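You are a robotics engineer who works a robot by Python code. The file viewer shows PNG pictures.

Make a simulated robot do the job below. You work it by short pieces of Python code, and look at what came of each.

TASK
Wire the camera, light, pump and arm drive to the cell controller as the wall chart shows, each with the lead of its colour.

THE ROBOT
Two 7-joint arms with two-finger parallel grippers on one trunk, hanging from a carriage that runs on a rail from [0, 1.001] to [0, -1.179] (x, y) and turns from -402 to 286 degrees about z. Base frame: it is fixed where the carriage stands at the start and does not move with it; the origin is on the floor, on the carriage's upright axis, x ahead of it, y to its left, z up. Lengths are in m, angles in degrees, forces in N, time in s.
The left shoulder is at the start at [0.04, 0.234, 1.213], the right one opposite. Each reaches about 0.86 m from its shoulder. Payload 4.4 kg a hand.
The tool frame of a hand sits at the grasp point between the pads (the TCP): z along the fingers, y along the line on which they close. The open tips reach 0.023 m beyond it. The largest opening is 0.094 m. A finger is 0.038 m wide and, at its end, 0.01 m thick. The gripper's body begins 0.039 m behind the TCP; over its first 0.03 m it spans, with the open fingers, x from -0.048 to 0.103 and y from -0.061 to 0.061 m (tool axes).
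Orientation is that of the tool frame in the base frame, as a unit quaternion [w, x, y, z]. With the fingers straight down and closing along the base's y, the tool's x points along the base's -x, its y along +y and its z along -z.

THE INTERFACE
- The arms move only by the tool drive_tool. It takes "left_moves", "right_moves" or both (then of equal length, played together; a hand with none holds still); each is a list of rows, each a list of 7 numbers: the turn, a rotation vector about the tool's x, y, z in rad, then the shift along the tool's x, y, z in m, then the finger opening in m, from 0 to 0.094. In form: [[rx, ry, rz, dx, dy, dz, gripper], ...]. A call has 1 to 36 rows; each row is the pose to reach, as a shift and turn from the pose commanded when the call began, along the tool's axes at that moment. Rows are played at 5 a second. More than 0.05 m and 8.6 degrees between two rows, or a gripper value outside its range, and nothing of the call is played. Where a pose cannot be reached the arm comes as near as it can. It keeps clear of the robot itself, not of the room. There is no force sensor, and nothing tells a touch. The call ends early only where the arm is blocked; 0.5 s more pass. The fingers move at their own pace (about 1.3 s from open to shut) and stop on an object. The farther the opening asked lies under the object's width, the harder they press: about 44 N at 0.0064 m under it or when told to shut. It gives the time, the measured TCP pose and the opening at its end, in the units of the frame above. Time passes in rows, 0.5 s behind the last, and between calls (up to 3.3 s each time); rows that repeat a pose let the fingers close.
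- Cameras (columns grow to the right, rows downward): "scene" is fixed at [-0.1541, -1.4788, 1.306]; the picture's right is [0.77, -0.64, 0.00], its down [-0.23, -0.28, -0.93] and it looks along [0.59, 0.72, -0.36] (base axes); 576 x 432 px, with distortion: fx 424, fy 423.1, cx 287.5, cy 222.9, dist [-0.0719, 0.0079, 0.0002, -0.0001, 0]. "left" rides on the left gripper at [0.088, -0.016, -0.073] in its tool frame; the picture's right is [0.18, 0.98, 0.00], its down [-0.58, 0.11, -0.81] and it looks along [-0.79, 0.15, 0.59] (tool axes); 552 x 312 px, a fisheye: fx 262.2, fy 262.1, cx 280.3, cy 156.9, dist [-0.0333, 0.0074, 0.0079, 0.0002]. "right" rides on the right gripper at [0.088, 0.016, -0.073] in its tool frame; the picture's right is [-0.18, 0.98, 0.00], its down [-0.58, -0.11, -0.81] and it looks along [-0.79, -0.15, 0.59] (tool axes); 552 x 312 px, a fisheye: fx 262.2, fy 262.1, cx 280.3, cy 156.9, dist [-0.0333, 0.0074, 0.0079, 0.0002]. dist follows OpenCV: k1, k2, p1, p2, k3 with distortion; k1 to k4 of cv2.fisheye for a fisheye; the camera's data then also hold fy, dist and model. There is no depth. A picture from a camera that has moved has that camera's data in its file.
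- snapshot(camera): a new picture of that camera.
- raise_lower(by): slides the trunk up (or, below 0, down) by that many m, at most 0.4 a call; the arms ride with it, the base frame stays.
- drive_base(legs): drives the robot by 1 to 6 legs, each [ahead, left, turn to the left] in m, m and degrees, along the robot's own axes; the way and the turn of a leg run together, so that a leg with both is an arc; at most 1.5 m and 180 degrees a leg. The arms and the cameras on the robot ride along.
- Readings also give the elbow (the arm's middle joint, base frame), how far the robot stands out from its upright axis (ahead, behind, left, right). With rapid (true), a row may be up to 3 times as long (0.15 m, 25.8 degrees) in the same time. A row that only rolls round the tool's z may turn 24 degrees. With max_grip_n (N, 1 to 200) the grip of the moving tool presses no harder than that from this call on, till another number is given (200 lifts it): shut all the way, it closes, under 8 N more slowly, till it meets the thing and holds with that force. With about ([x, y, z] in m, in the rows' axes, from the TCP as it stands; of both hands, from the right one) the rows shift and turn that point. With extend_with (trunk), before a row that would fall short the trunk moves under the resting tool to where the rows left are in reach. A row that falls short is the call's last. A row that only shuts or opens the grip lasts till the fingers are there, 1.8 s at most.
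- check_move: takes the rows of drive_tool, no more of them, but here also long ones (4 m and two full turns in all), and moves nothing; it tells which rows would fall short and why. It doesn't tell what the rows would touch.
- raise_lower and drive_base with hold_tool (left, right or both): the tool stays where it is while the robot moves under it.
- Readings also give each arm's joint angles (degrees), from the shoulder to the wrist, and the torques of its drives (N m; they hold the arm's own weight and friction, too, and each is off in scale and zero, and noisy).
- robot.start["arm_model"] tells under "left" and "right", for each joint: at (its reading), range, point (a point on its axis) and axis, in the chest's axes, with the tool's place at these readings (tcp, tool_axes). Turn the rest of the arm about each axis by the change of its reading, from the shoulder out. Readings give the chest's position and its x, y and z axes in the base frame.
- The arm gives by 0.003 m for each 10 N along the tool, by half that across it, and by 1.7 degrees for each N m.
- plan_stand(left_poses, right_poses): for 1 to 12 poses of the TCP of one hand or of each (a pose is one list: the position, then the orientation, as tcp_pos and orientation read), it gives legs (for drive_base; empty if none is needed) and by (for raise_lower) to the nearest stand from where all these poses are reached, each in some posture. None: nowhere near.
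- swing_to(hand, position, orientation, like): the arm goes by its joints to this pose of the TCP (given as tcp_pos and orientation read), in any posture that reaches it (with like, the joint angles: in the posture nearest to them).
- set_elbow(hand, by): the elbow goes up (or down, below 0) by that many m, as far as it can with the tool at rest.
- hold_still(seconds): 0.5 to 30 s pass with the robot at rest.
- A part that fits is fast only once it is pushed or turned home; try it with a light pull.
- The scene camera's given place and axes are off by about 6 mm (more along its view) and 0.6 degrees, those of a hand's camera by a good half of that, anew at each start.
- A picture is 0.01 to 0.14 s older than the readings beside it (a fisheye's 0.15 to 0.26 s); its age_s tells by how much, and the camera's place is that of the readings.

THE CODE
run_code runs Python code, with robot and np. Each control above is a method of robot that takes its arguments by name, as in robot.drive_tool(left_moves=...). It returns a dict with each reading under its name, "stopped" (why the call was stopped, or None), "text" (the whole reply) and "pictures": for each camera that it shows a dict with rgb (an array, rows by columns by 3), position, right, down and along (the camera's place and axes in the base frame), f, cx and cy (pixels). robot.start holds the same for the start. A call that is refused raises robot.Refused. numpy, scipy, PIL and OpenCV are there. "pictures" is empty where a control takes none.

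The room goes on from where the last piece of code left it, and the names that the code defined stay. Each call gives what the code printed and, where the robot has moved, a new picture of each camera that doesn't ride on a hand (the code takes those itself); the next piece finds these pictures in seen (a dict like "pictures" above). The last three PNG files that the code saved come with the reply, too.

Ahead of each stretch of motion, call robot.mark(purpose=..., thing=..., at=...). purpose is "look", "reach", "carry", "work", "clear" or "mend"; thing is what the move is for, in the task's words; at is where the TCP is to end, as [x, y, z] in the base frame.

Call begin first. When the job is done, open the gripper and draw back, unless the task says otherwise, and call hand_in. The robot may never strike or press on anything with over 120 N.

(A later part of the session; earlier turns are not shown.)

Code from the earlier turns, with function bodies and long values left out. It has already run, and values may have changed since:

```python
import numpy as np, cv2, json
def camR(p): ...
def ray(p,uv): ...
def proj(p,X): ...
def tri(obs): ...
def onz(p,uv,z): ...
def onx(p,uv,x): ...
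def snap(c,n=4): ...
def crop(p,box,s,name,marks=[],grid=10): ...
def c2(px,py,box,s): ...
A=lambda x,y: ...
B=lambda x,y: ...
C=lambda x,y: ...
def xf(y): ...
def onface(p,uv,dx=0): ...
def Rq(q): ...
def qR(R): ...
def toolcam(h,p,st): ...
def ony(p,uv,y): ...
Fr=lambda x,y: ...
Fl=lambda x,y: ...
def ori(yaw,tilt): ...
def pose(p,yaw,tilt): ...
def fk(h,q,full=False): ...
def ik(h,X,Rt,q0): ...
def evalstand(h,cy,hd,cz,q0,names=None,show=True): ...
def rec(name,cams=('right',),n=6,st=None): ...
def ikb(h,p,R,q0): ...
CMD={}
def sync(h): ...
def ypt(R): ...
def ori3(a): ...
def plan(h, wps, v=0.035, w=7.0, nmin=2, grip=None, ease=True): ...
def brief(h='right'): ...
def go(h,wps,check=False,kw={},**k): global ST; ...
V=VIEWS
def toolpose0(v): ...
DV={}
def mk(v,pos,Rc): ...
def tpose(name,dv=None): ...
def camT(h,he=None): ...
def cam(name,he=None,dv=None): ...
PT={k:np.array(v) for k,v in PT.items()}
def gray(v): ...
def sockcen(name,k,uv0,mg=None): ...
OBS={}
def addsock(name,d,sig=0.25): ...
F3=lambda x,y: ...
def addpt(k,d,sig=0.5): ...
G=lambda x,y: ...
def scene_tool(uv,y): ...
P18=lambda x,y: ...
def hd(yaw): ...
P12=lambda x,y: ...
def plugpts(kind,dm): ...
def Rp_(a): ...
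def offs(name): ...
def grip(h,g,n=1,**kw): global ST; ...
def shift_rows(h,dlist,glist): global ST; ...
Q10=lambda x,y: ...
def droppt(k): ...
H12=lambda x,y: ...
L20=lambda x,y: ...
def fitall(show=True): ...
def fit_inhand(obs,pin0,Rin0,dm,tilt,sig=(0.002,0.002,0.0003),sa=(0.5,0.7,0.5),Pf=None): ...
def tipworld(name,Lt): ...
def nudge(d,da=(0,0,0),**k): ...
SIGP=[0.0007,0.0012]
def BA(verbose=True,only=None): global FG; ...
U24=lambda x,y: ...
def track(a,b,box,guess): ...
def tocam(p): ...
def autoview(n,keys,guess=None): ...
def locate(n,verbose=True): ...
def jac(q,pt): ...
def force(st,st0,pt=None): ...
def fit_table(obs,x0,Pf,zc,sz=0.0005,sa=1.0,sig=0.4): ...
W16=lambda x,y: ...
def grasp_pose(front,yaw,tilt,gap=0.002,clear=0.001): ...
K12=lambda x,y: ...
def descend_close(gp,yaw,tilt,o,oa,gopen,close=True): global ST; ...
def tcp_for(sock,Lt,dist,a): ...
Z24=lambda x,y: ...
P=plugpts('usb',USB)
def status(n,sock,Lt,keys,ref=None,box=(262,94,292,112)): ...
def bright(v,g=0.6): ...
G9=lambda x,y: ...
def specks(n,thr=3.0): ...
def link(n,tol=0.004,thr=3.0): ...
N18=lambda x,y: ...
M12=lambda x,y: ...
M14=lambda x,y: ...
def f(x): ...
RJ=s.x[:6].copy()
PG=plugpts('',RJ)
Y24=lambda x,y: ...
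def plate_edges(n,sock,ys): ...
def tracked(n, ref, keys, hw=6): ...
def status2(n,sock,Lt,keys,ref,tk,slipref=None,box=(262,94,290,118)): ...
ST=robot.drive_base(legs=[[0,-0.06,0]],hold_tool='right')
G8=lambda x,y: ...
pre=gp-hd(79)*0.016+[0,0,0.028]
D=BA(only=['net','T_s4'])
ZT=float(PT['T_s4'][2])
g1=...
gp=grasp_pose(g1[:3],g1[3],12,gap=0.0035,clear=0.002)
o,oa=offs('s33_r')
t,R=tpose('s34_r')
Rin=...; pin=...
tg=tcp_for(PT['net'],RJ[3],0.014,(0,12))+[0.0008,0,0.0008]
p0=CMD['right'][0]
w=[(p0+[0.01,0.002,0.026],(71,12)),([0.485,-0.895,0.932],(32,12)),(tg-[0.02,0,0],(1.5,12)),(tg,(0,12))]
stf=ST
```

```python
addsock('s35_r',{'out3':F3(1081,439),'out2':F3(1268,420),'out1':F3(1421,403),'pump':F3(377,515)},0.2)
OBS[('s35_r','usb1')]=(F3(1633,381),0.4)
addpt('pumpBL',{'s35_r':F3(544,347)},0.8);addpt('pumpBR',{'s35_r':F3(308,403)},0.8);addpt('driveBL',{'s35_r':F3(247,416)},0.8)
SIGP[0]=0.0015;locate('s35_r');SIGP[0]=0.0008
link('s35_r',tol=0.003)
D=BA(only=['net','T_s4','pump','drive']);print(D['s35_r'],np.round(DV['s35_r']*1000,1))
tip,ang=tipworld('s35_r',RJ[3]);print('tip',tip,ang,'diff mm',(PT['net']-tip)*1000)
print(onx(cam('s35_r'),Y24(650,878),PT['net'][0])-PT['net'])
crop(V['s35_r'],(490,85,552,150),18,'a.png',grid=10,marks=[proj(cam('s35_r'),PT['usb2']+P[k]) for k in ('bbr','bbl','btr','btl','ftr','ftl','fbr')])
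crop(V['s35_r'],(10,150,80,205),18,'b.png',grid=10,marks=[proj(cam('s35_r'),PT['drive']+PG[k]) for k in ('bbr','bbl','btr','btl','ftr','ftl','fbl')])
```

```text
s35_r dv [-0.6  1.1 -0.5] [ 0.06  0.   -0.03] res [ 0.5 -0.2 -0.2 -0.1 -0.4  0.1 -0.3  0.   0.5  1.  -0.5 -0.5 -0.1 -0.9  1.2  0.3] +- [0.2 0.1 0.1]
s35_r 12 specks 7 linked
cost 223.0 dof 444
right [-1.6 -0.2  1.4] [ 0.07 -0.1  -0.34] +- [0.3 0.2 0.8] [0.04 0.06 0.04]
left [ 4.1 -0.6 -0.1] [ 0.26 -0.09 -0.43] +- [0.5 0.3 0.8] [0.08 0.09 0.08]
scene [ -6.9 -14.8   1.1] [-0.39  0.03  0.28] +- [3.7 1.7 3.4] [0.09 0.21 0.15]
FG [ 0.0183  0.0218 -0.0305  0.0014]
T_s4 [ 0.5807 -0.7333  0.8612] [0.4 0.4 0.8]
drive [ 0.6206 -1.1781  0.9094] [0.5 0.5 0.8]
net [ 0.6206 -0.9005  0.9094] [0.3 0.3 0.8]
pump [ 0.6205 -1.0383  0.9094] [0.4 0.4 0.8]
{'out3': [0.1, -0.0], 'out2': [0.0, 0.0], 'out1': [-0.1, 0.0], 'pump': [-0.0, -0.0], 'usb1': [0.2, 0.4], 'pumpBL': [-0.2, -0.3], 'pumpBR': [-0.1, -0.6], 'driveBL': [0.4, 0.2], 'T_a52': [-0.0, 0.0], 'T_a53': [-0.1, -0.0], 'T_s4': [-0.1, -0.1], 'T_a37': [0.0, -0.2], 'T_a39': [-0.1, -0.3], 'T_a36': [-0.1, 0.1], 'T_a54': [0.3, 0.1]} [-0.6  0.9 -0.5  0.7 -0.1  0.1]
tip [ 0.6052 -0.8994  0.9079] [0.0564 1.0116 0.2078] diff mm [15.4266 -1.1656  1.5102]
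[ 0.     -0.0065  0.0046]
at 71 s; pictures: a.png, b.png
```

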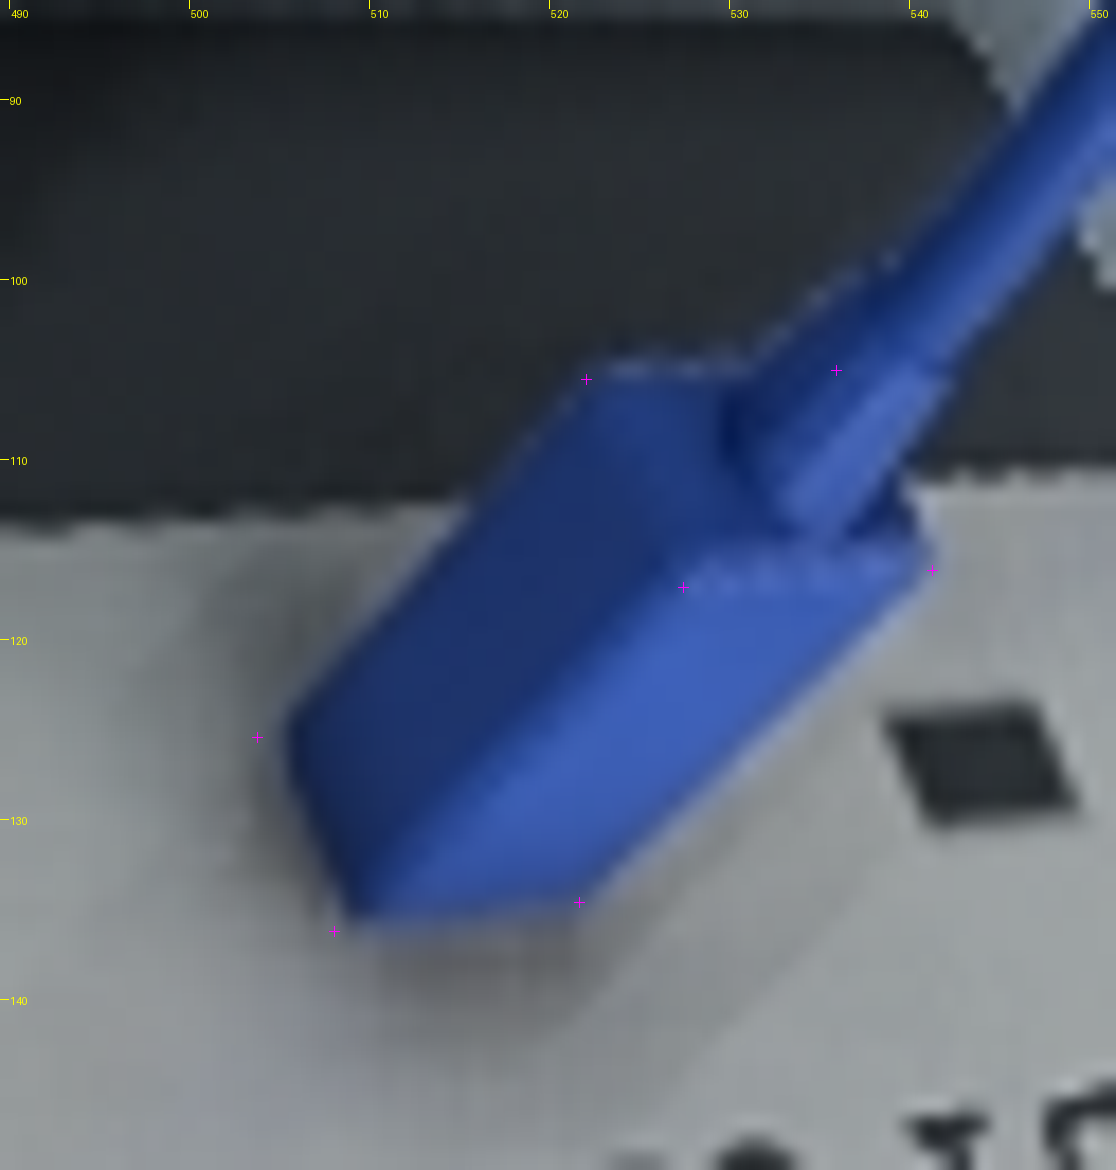

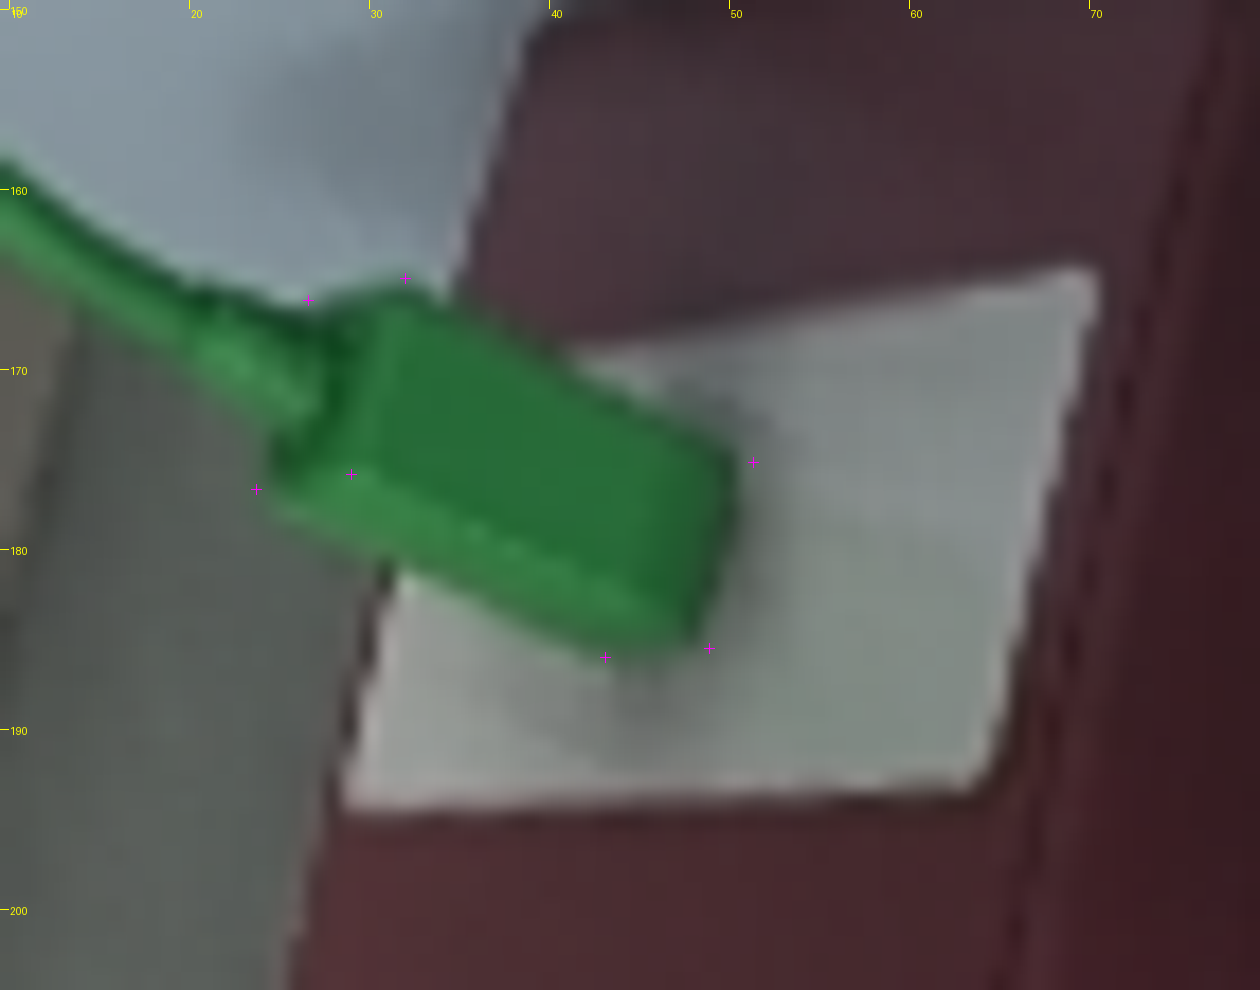

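```python
robot.mark(purpose='work',thing='green lead, plug into NET',at=[float(x) for x in CMD['right'][0]+[0.027,-0.001,0.001]])
shift_rows('right',[[0.004,-0.0006,0.0006],[0.008,-0.001,0.001],[0.012,-0.001,0.001],[0.016,-0.001,0.001],[0.0205,-0.001,0.001]],[0]*5)
F=force(ST,stf)
d=status('s36','net',RJ[3],['out3','out2','out1','pump'],'s35_r',box=(262,94,290,118))
crop(bright(V['s36_r']),(220,60,360,200),10,'a.png',grid=10)
if d[0]<-3 and F[0]<10:
    shift_rows('right',[[0.005,0,0.0003],[0.010,0,0.0006],[0.015,0,0.0009],[0.0185,0,0.001]],[0]*4)
    F=force(ST,stf)
    d=status('s37','net',RJ[3],['out3','out2','out1','pump'],'s36_r',box=(262,94,290,118))
    crop(bright(V['s37_r']),(220,60,360,200),10,'b.png',grid=10)
```

```text
t 72.6 stopped None tcp [0.5875, -0.9011, 0.9304] ypr [-0.13 11.48  0.13] open 0.0149 err mm [-2.3  0.  -2.1]
  q [73.4, 46.5, -99.2, 83.9, 71.8, -59.3, 43.9] tau [21.4, 3.16, 8.83, 0.37, -0.49, 0.49, -0.03] elbow [0.3043, -1.0718, 1.22] chest [0.0, -0.5853, 1.3008]
force on the thing [ 4.  -1.2  0.1] resid [ 0.33 -0.7  -0.03 -0.38  0.08 -0.05  0.07]
s36 right cam in tool [ 0.088   0.0169 -0.072 ] [-0.7925 -0.147   0.5919]
s36_r dv [ 0.2 -0.3 -0.2] [-0.01  0.   -0.  ] res [ 0.1  0.1 -0.  -0.1 -0.1 -0.  -0.   0.1] +- [0.2 0.1 0.1]
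socket - tip mm [-5.11  0.6   1.29] plug angles [-0.28  1.14  0.18]
slip px (array([-0.0762,  0.108 ]), np.float64(2.3555215007376438))
t 73.7 stopped None tcp [0.5949, -0.9017, 0.9298] ypr [-0.01 10.67  0.12] open 0.0149 err mm [-13.4  -0.6  -3.7]
  q [73.6, 44.7, -98.4, 80.3, 73.8, -60.1, 41.2] tau [26.29, 2.32, 11.37, -3.93, -2.51, 3.01, -0.09] elbow [0.3129, -1.0641, 1.2139] chest [-0.0031, -0.5852, 1.3015]
force on the thing [24.8 -2.1 -6. ] resid [ 0.71 -0.45 -0.49 -0.41  0.11 -0.01 -0.  ]
s37 right cam in tool [ 0.0869  0.0179 -0.0742] [-0.7924 -0.1476  0.5918]
s37_r dv [ 1.5 -0.3 -0.4] [ 0.02 -0.   -0.04] res [ 0.4 -0.  -0.1  0.1 -0.4  0.2 -0.3 -0.2] +- [0.2 0.1 0.1]
socket - tip mm [-13.73   0.62   1.46] plug angles [-0.21  1.95  0.17]
slip px (array([0.0036, 0.1507]), np.float64(2.4295690185608794))
at 74 s; pictures: scene, a.png, b.png
```

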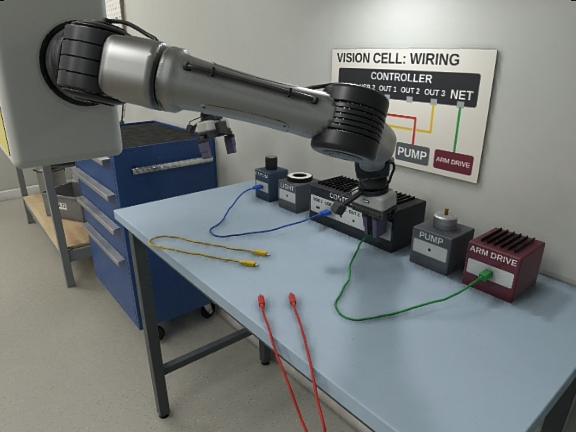

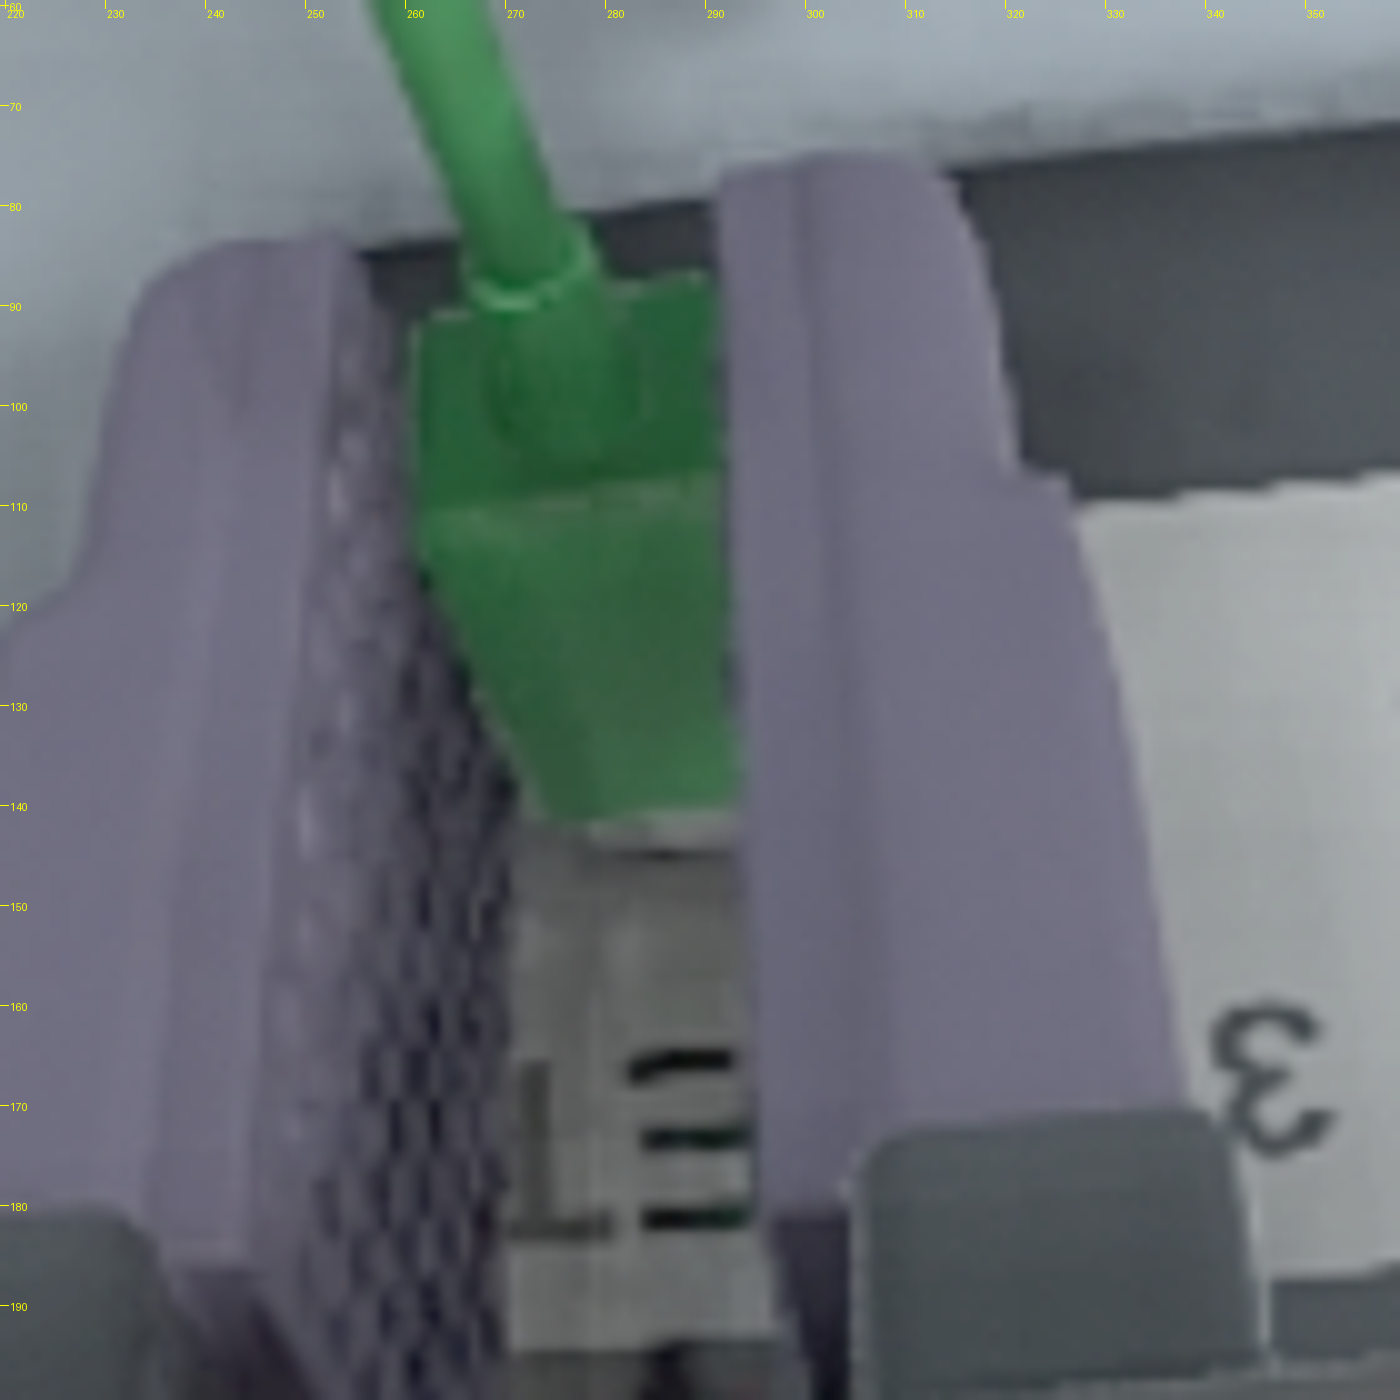

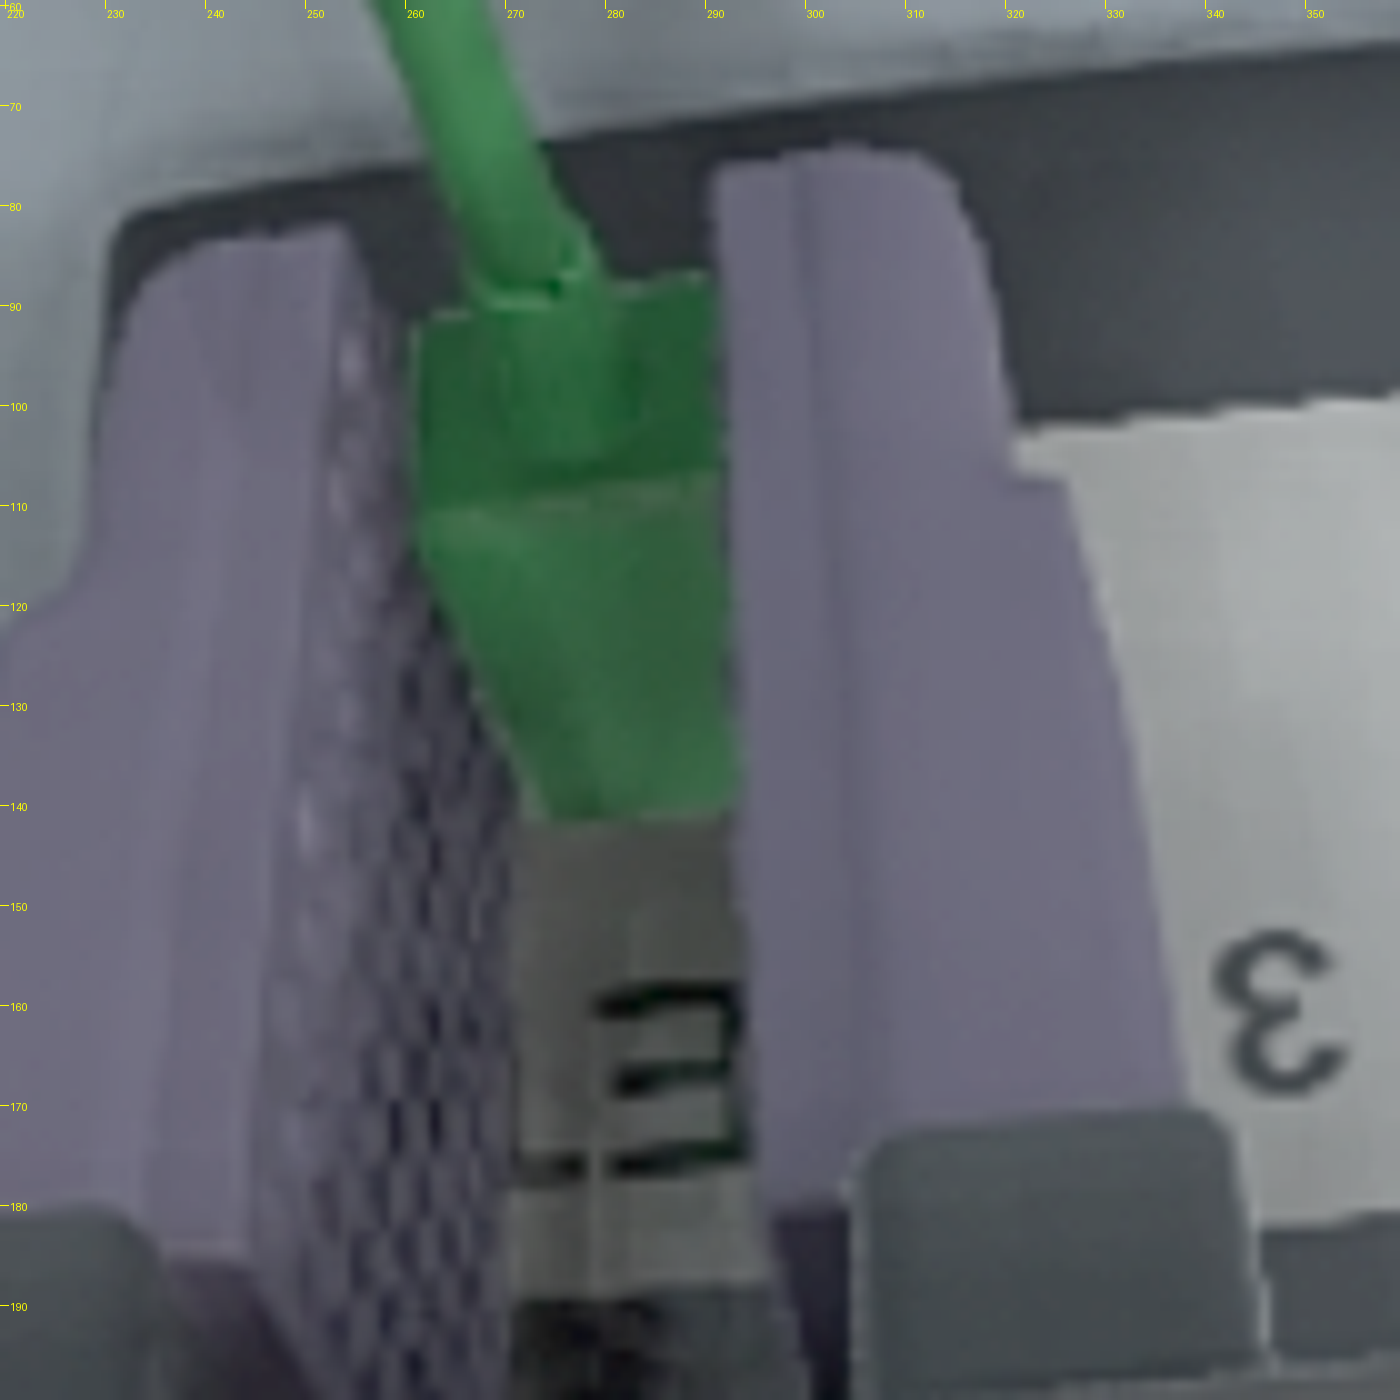

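```python
shift_rows('right',[[-0.006,0,-0.0004],[-0.011,0,-0.0008],[-0.0143,0,-0.001]],[0]*3)
F=force(ST,stf)
d=status('s38','net',RJ[3],['out3','out2','out1','pump'],'s37_r',box=(262,94,290,118))
if d[0]<-12.8 and F[0]<-2:
    robot.mark(purpose='clear',thing='green lead, plug in NET',at=[0.577,-0.901,0.965])
    grip('right',0.028)
    rec('s39',('right','scene'));DV['s39_r']=DV['s38_r'].copy();autoview('s39_r',['out2','out1','pump']);locate('s39_r')
    for k in [k for k in OBS if k[0]=='s39_r']: del OBS[k]
    crop(bright(V['s39_r']),(220,60,360,200),10,'b.png',grid=10,marks=[proj(cam('s39_r'),PT['net']+PG[k]) for k in ('bbr','bbl','btr','btl','ftr','ftl')])
    crop(V['s39_s'],(140,190,340,320),8,'a.png',grid=10)
crop(V['s33_r'],(485,0,552,55),20,'c.png',grid=10)
```

```text
t 74.6 stopped None tcp [0.5942, -0.9012, 0.9308] ypr [-0.12 11.71  0.01] open 0.0149 err mm [ 0.2 -0.1 -1.7]
  q [73.1, 45.7, -98.4, 82.3, 71.9, -59.4, 43.1] tau [20.69, 3.82, 8.36, 2.51, 0.18, -0.01, -0.09] elbow [0.3105, -1.0667, 1.2167] chest [0.0001, -0.5855, 1.3014]
force on the thing [-2.7 -0.1  3.6] resid [ 0.17  0.09 -0.16 -0.05  0.04  0.02  0.04]
s38 right cam in tool [ 0.0868  0.0166 -0.072 ] [-0.7932 -0.1474  0.5907]
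s38_r dv [ 1.5  0.1 -0.8] [ 0.01 -0.   -0.  ] res [-0.  -0.   0.   0.1 -0.   0.   0.1 -0.1] +- [0.2 0.1 0.1]
socket - tip mm [-13.77   0.54   1.24] plug angles [-0.29  0.87  0.06]
slip px (array([ 0.0401, -0.284 ]), np.float64(2.186960595929557))
t 75.3 stopped None tcp [0.593, -0.9017, 0.9322] ypr [-0.13 11.82  0.13] open 0.0279 err mm [-1.  -0.6 -0.3]
  q [73.1, 45.8, -98.4, 82.6, 71.7, -59.5, 43.3] tau [20.33, 3.68, 7.67, 1.82, -0.02, 0.18, -0.08] elbow [0.3109, -1.0654, 1.2163] chest [-0.0004, -0.5856, 1.3017]
s39 right cam in tool [ 0.0865  0.0165 -0.0714] [-0.7927 -0.1512  0.5907]
s39_r dv [ 1.5  0.8 -1.6] [0.02 0.   0.02] res [-0.   0.1 -0.3 -0.1  0.8 -0.3] +- [0.2 0.2 0.1]
at 75 s; pictures: scene, b.png, a.png, c.png
```

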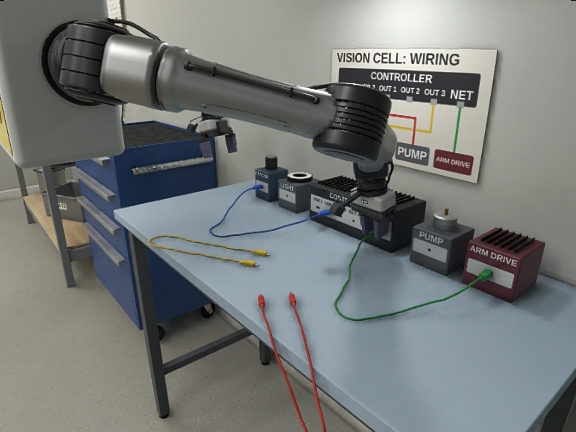

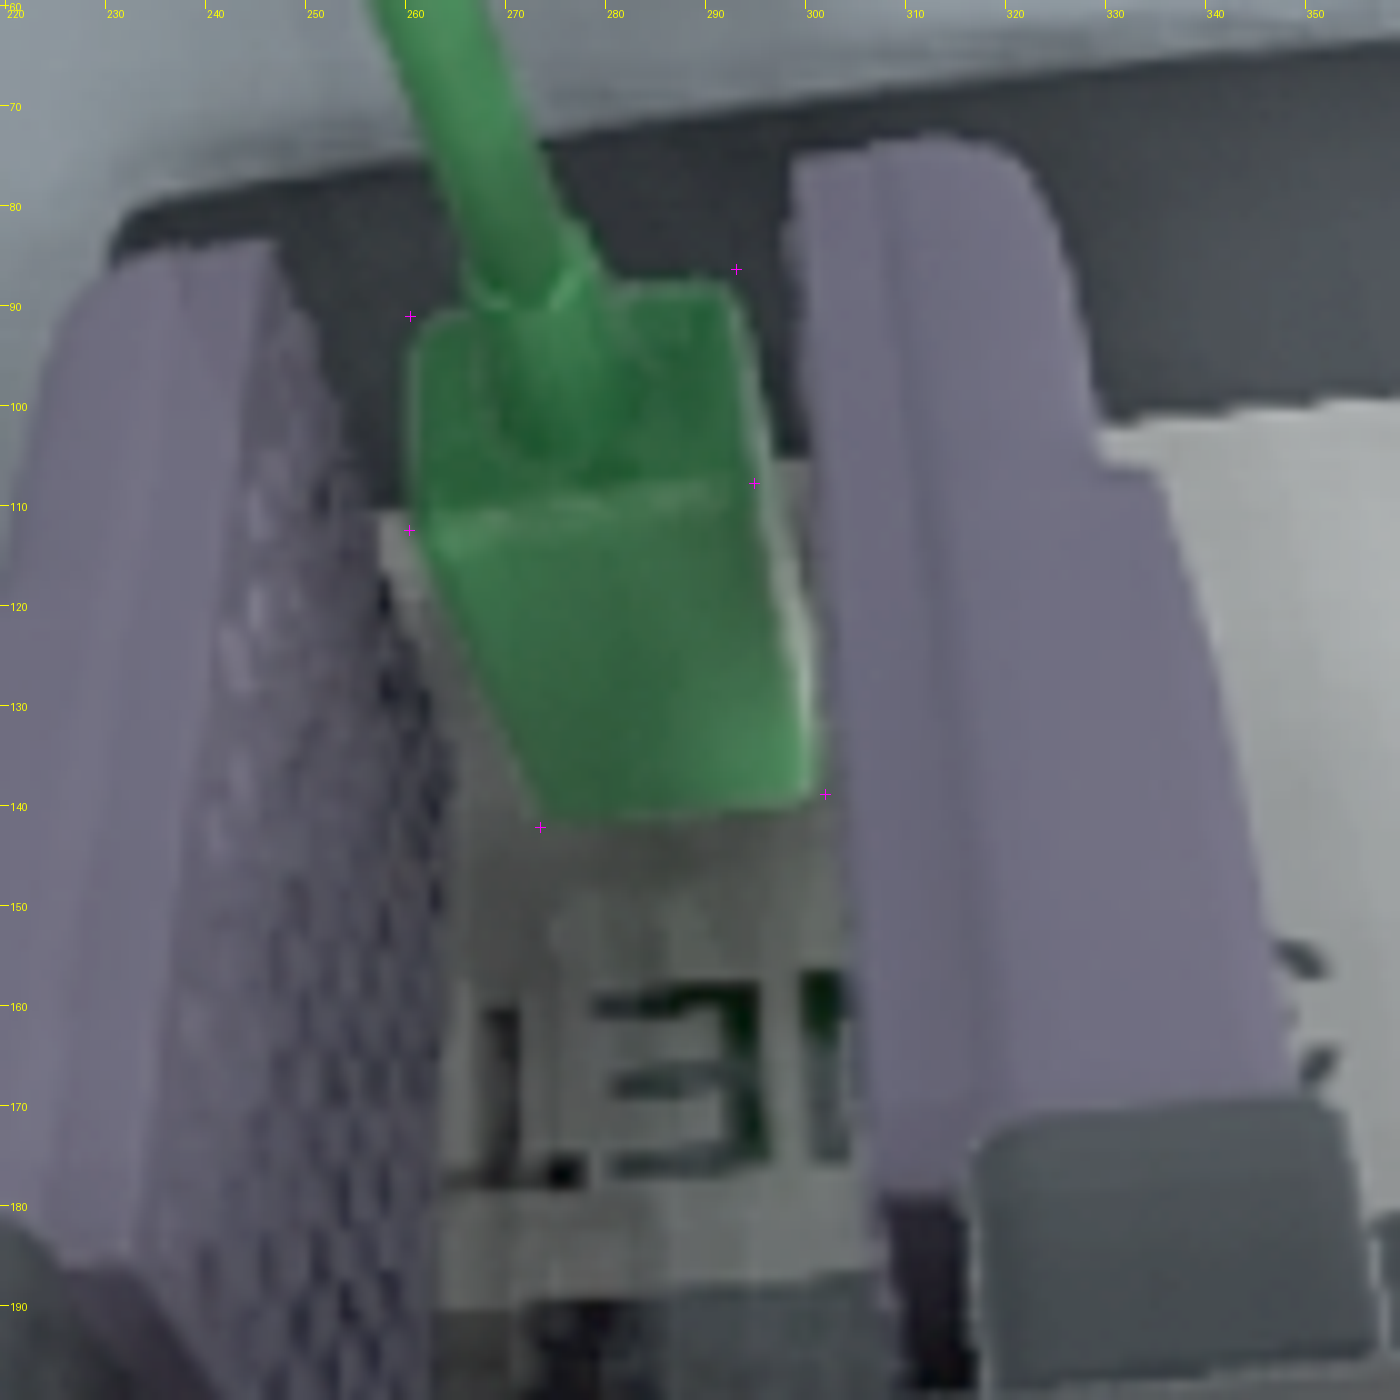

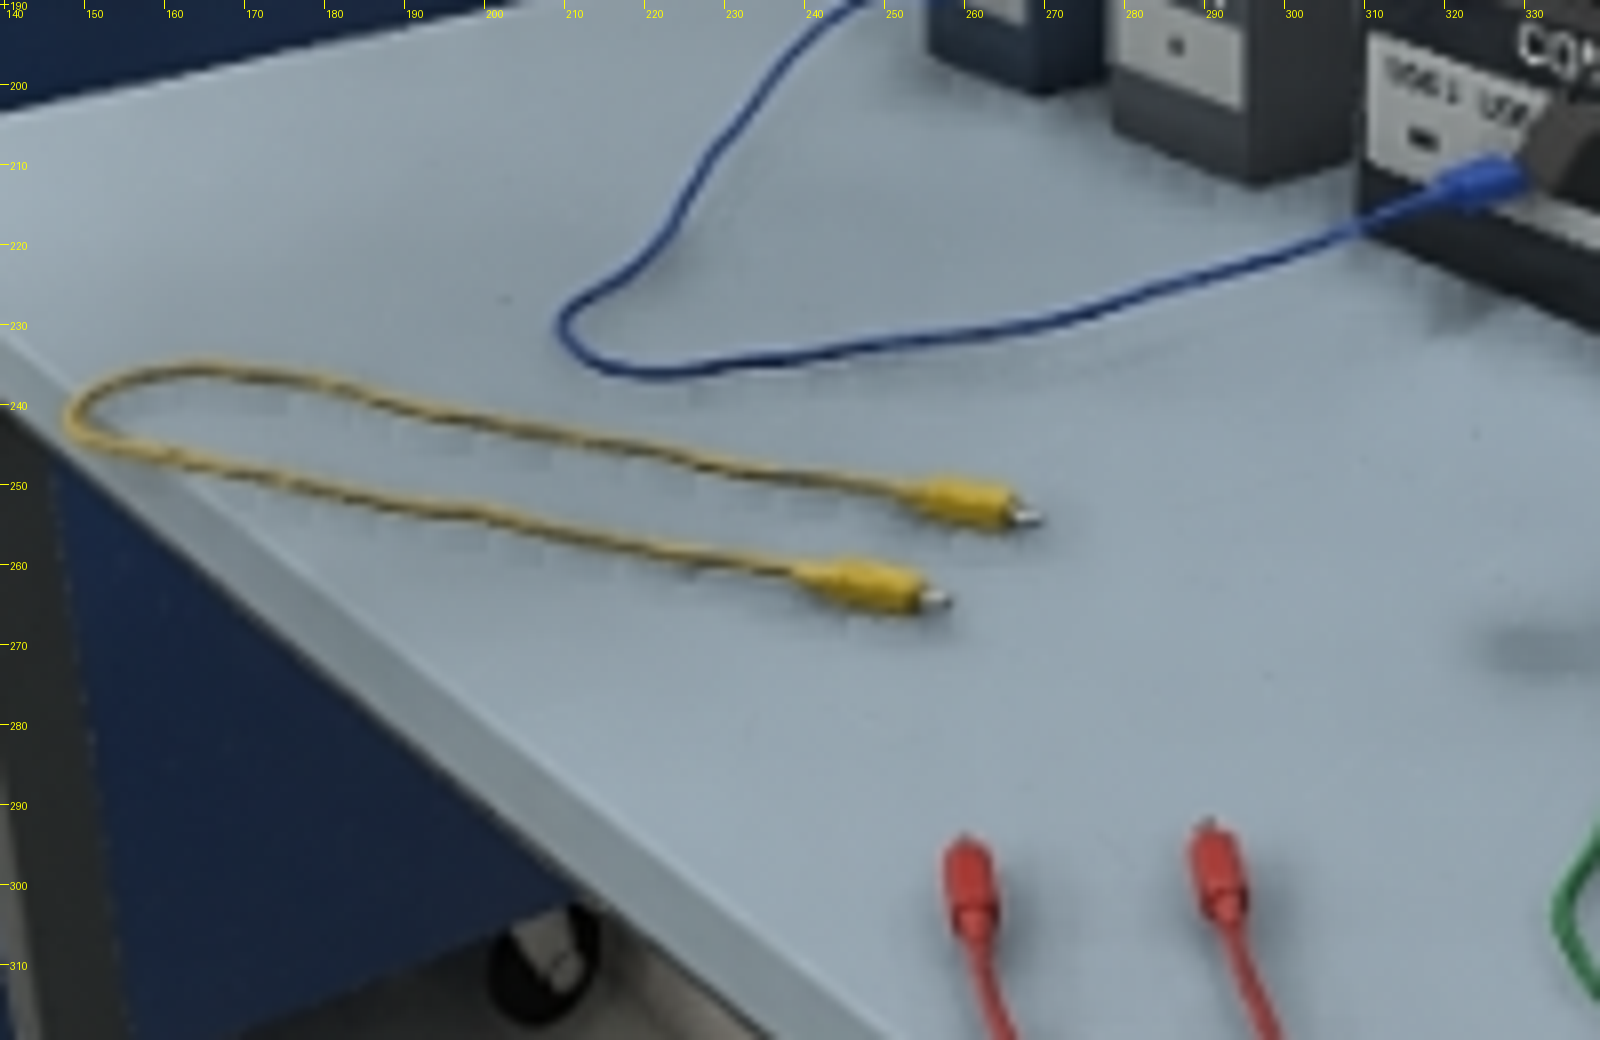

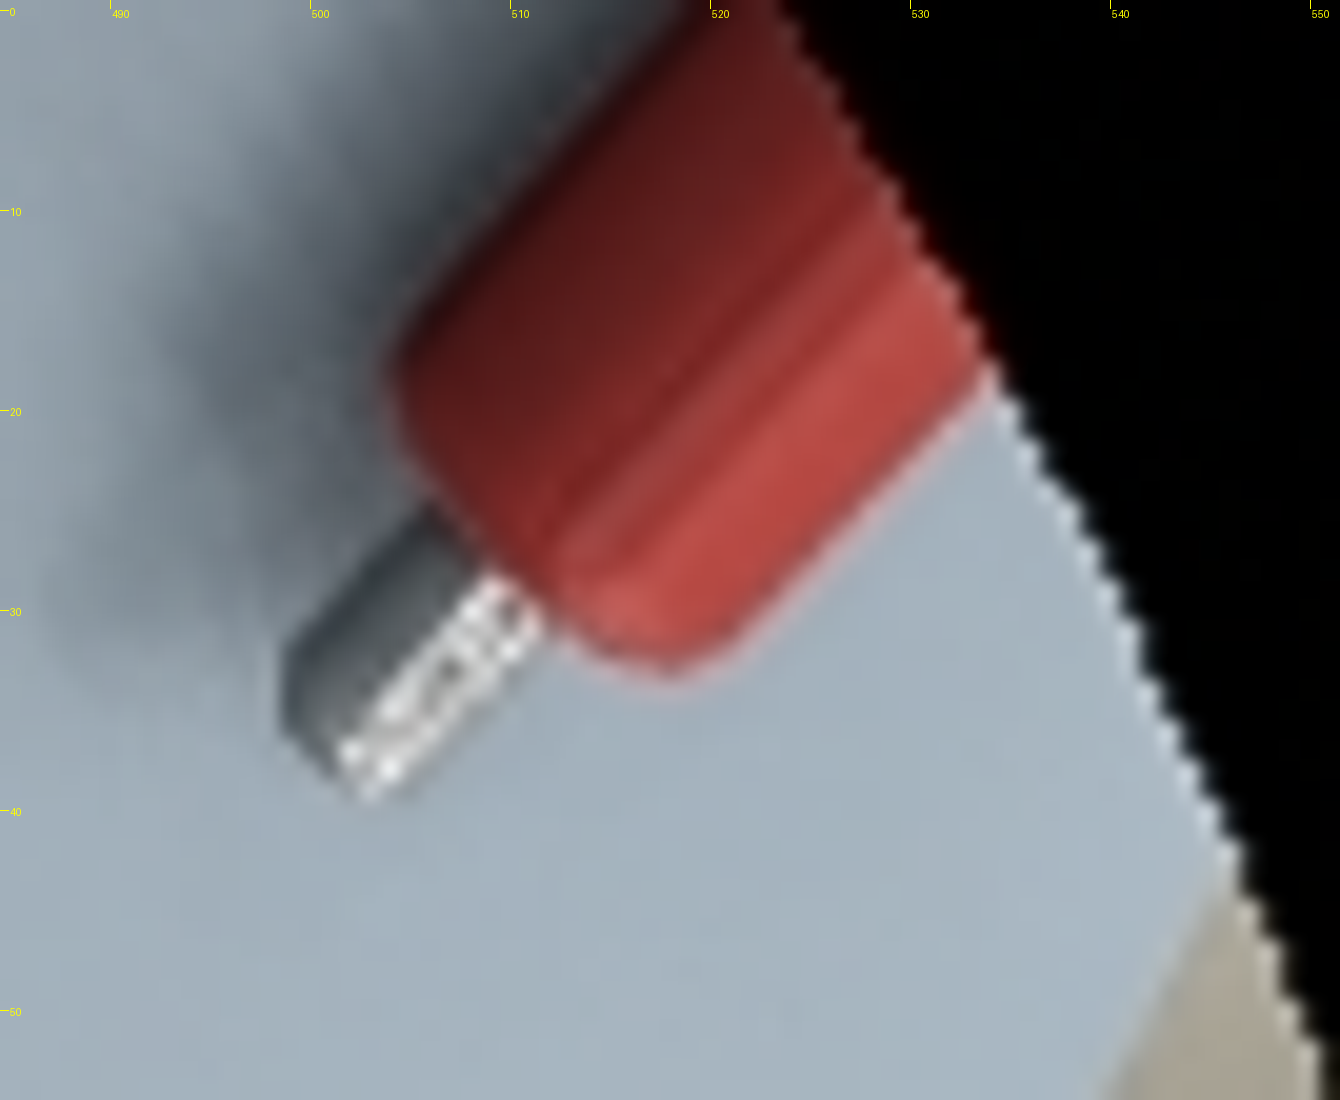

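```python
cs=cam('s0_s');J8=lambda x,y:c2(x,y,(140,190),8);J14=lambda x,y:c2(x,y,(385,110),14)
zc=ZT+0.0068
for nm,tip_,fr,bk in (('y2',(1043,520),(1010,511),(922,497)),('y1',(953,602),(918,594),(828,579)),('r1',(965,836),(967,858),(975,925)),('r2',(1208,820),(1213,845),(1226,900))):
    a,b,c_=[onz(cs,J8(*u),zc) for u in (tip_,fr,bk)];d=a-c_;print(nm,a,b,c_,np.degrees(np.arctan2(d[1],d[0])))
c=cam('s24_r');print(onz(c,J14(183,548),zc),onz(c,J14(235,590),zc),onz(c,J14(420,730),zc),onz(c,J14(918,255),zc),onz(c,J14(950,300),zc),onz(c,J14(1045,490),zc))
c=cam('s33_r');J20=lambda x,y:c2(x,y,(485,0),20)
pp=[onz(c,J20(*u),zc) for u in [(385,360),(725,668),(285,660),(410,790),(330,760),(520,540)]];print(np.array(pp))
def angdist(c,u,v): return np.arccos(ray(c,u)@ray(c,v))
dist=np.linalg.norm(pp[5]-c['position']);print('dia',angdist(c,J20(500,205),J20(850,535))*dist,'pin',angdist(c,J20(340,592),J20(470,725))*dist)
gp=grasp_pose([0.3755,-0.757,0],-61,12,clear=0.001,gap=0.002)
pre=gp-hd(-61)*0.016+[0,0,0.028]
p0=CMD['right'][0]
wy=[(p0+[-0.014,0,0.03],(0,12)),([0.48,-0.83,0.975],(-22,12)),(pre+[0.018,-0.014,0.03],(-54,12)),(pre,(-61,12))]
go('right',wy,check=True,v=0.032,w=7,grip=0.036)
```

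```text
y2 [ 0.3821 -0.7676  0.8679] [ 0.3782 -0.7565  0.8679] [ 0.3634 -0.7322  0.8679] -62.08131658344738
y1 [ 0.3304 -0.794   0.8679] [ 0.3256 -0.7837  0.8679] [ 0.3109 -0.76    0.8679] -60.210796110967635
r1 [ 0.2588 -0.8985  0.8679] [ 0.2531 -0.9072  0.8679] [ 0.2369 -0.9327  0.8679] 57.394322055051056
r2 [ 0.3105 -0.9303  0.8679] [ 0.3038 -0.9403  0.8679] [ 0.2902 -0.9616  0.8679] 56.93803203205326
[ 0.3828 -0.7663  0.8679] [ 0.378  -0.7566  0.8679] [ 0.3579 -0.7181  0.8679] [ 0.3296 -0.7926  0.8679] [ 0.3249 -0.7845  0.8679] [ 0.3053 -0.7454  0.8679]
[[ 0.26   -0.9131  0.8679]
 [ 0.2409 -0.8997  0.8679]
 [ 0.2603 -0.9014  0.8679]
 [ 0.253  -0.8953  0.8679]
 [ 0.257  -0.8969  0.8679]
 [ 0.2521 -0.9057  0.8679]]
dia 0.013774129254299078 pin 0.005467490204004889
13 rows; every row is in reach
at 75 s; pictures: scene
```

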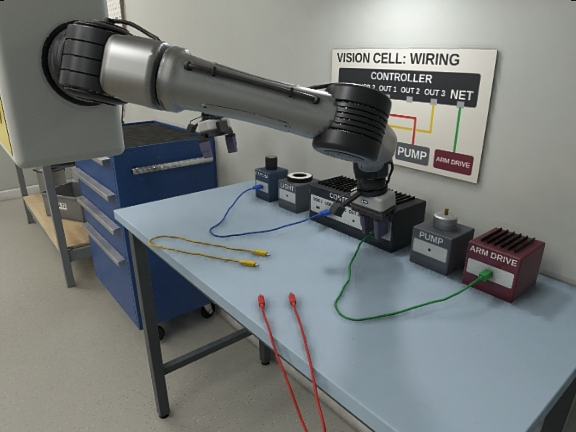

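```python
gp=grasp_pose([0.378,-0.757,0],-62,12,clear=0.001,gap=0.002)
pre=gp-hd(-62)*0.016+[0,0,0.028]
wy=[(p0+[-0.014,0,0.03],(0,12)),([0.48,-0.83,0.975],(-22,12)),(pre+[0.018,-0.014,0.03],(-55,12)),(pre,(-62,12))]
robot.mark(purpose='reach',thing='yellow lead, plug for the light',at=[float(x) for x in gp])
go('right',wy,v=0.03,w=6.5,grip=0.036)
rec('s40',('right',));link('s40_r',tol=0.005)
crop(V['s40_r'],(0,0,552,312),3,'a.png',grid=50);crop(V['s40_r'],(220,40,340,140),12,'b.png',grid=10)
print([(k[1],np.round(proj(cam('s40_r'),PT[k[1]])-o[0],1)) for k,o in OBS.items() if k[0]=='s40_r'])
```

```text
t 78.6 stopped None tcp [0.3569, -0.7213, 0.9147] ypr [-62.09  11.85  -0.1 ] open 0.036 err mm [-1.9 -0.4 -0.8]
  q [60.4, 35.3, -98.5, 121.2, 50.3, -92.3, 152.5] tau [15.2, 2.17, 6.57, 4.5, 0.07, -0.11, -0.17] elbow [0.3169, -1.0142, 1.138] chest [-0.0008, -0.5855, 1.3018]
s40 right cam in tool [ 0.0868  0.0174 -0.0734] [-0.7918 -0.1487  0.5924]
s40_r 6 specks 2 linked
[('T_a42', array([-0.2,  0.3])), ('T_a55', array([-1.6,  0.3]))]
at 79 s; pictures: scene, a.png, b.png
```

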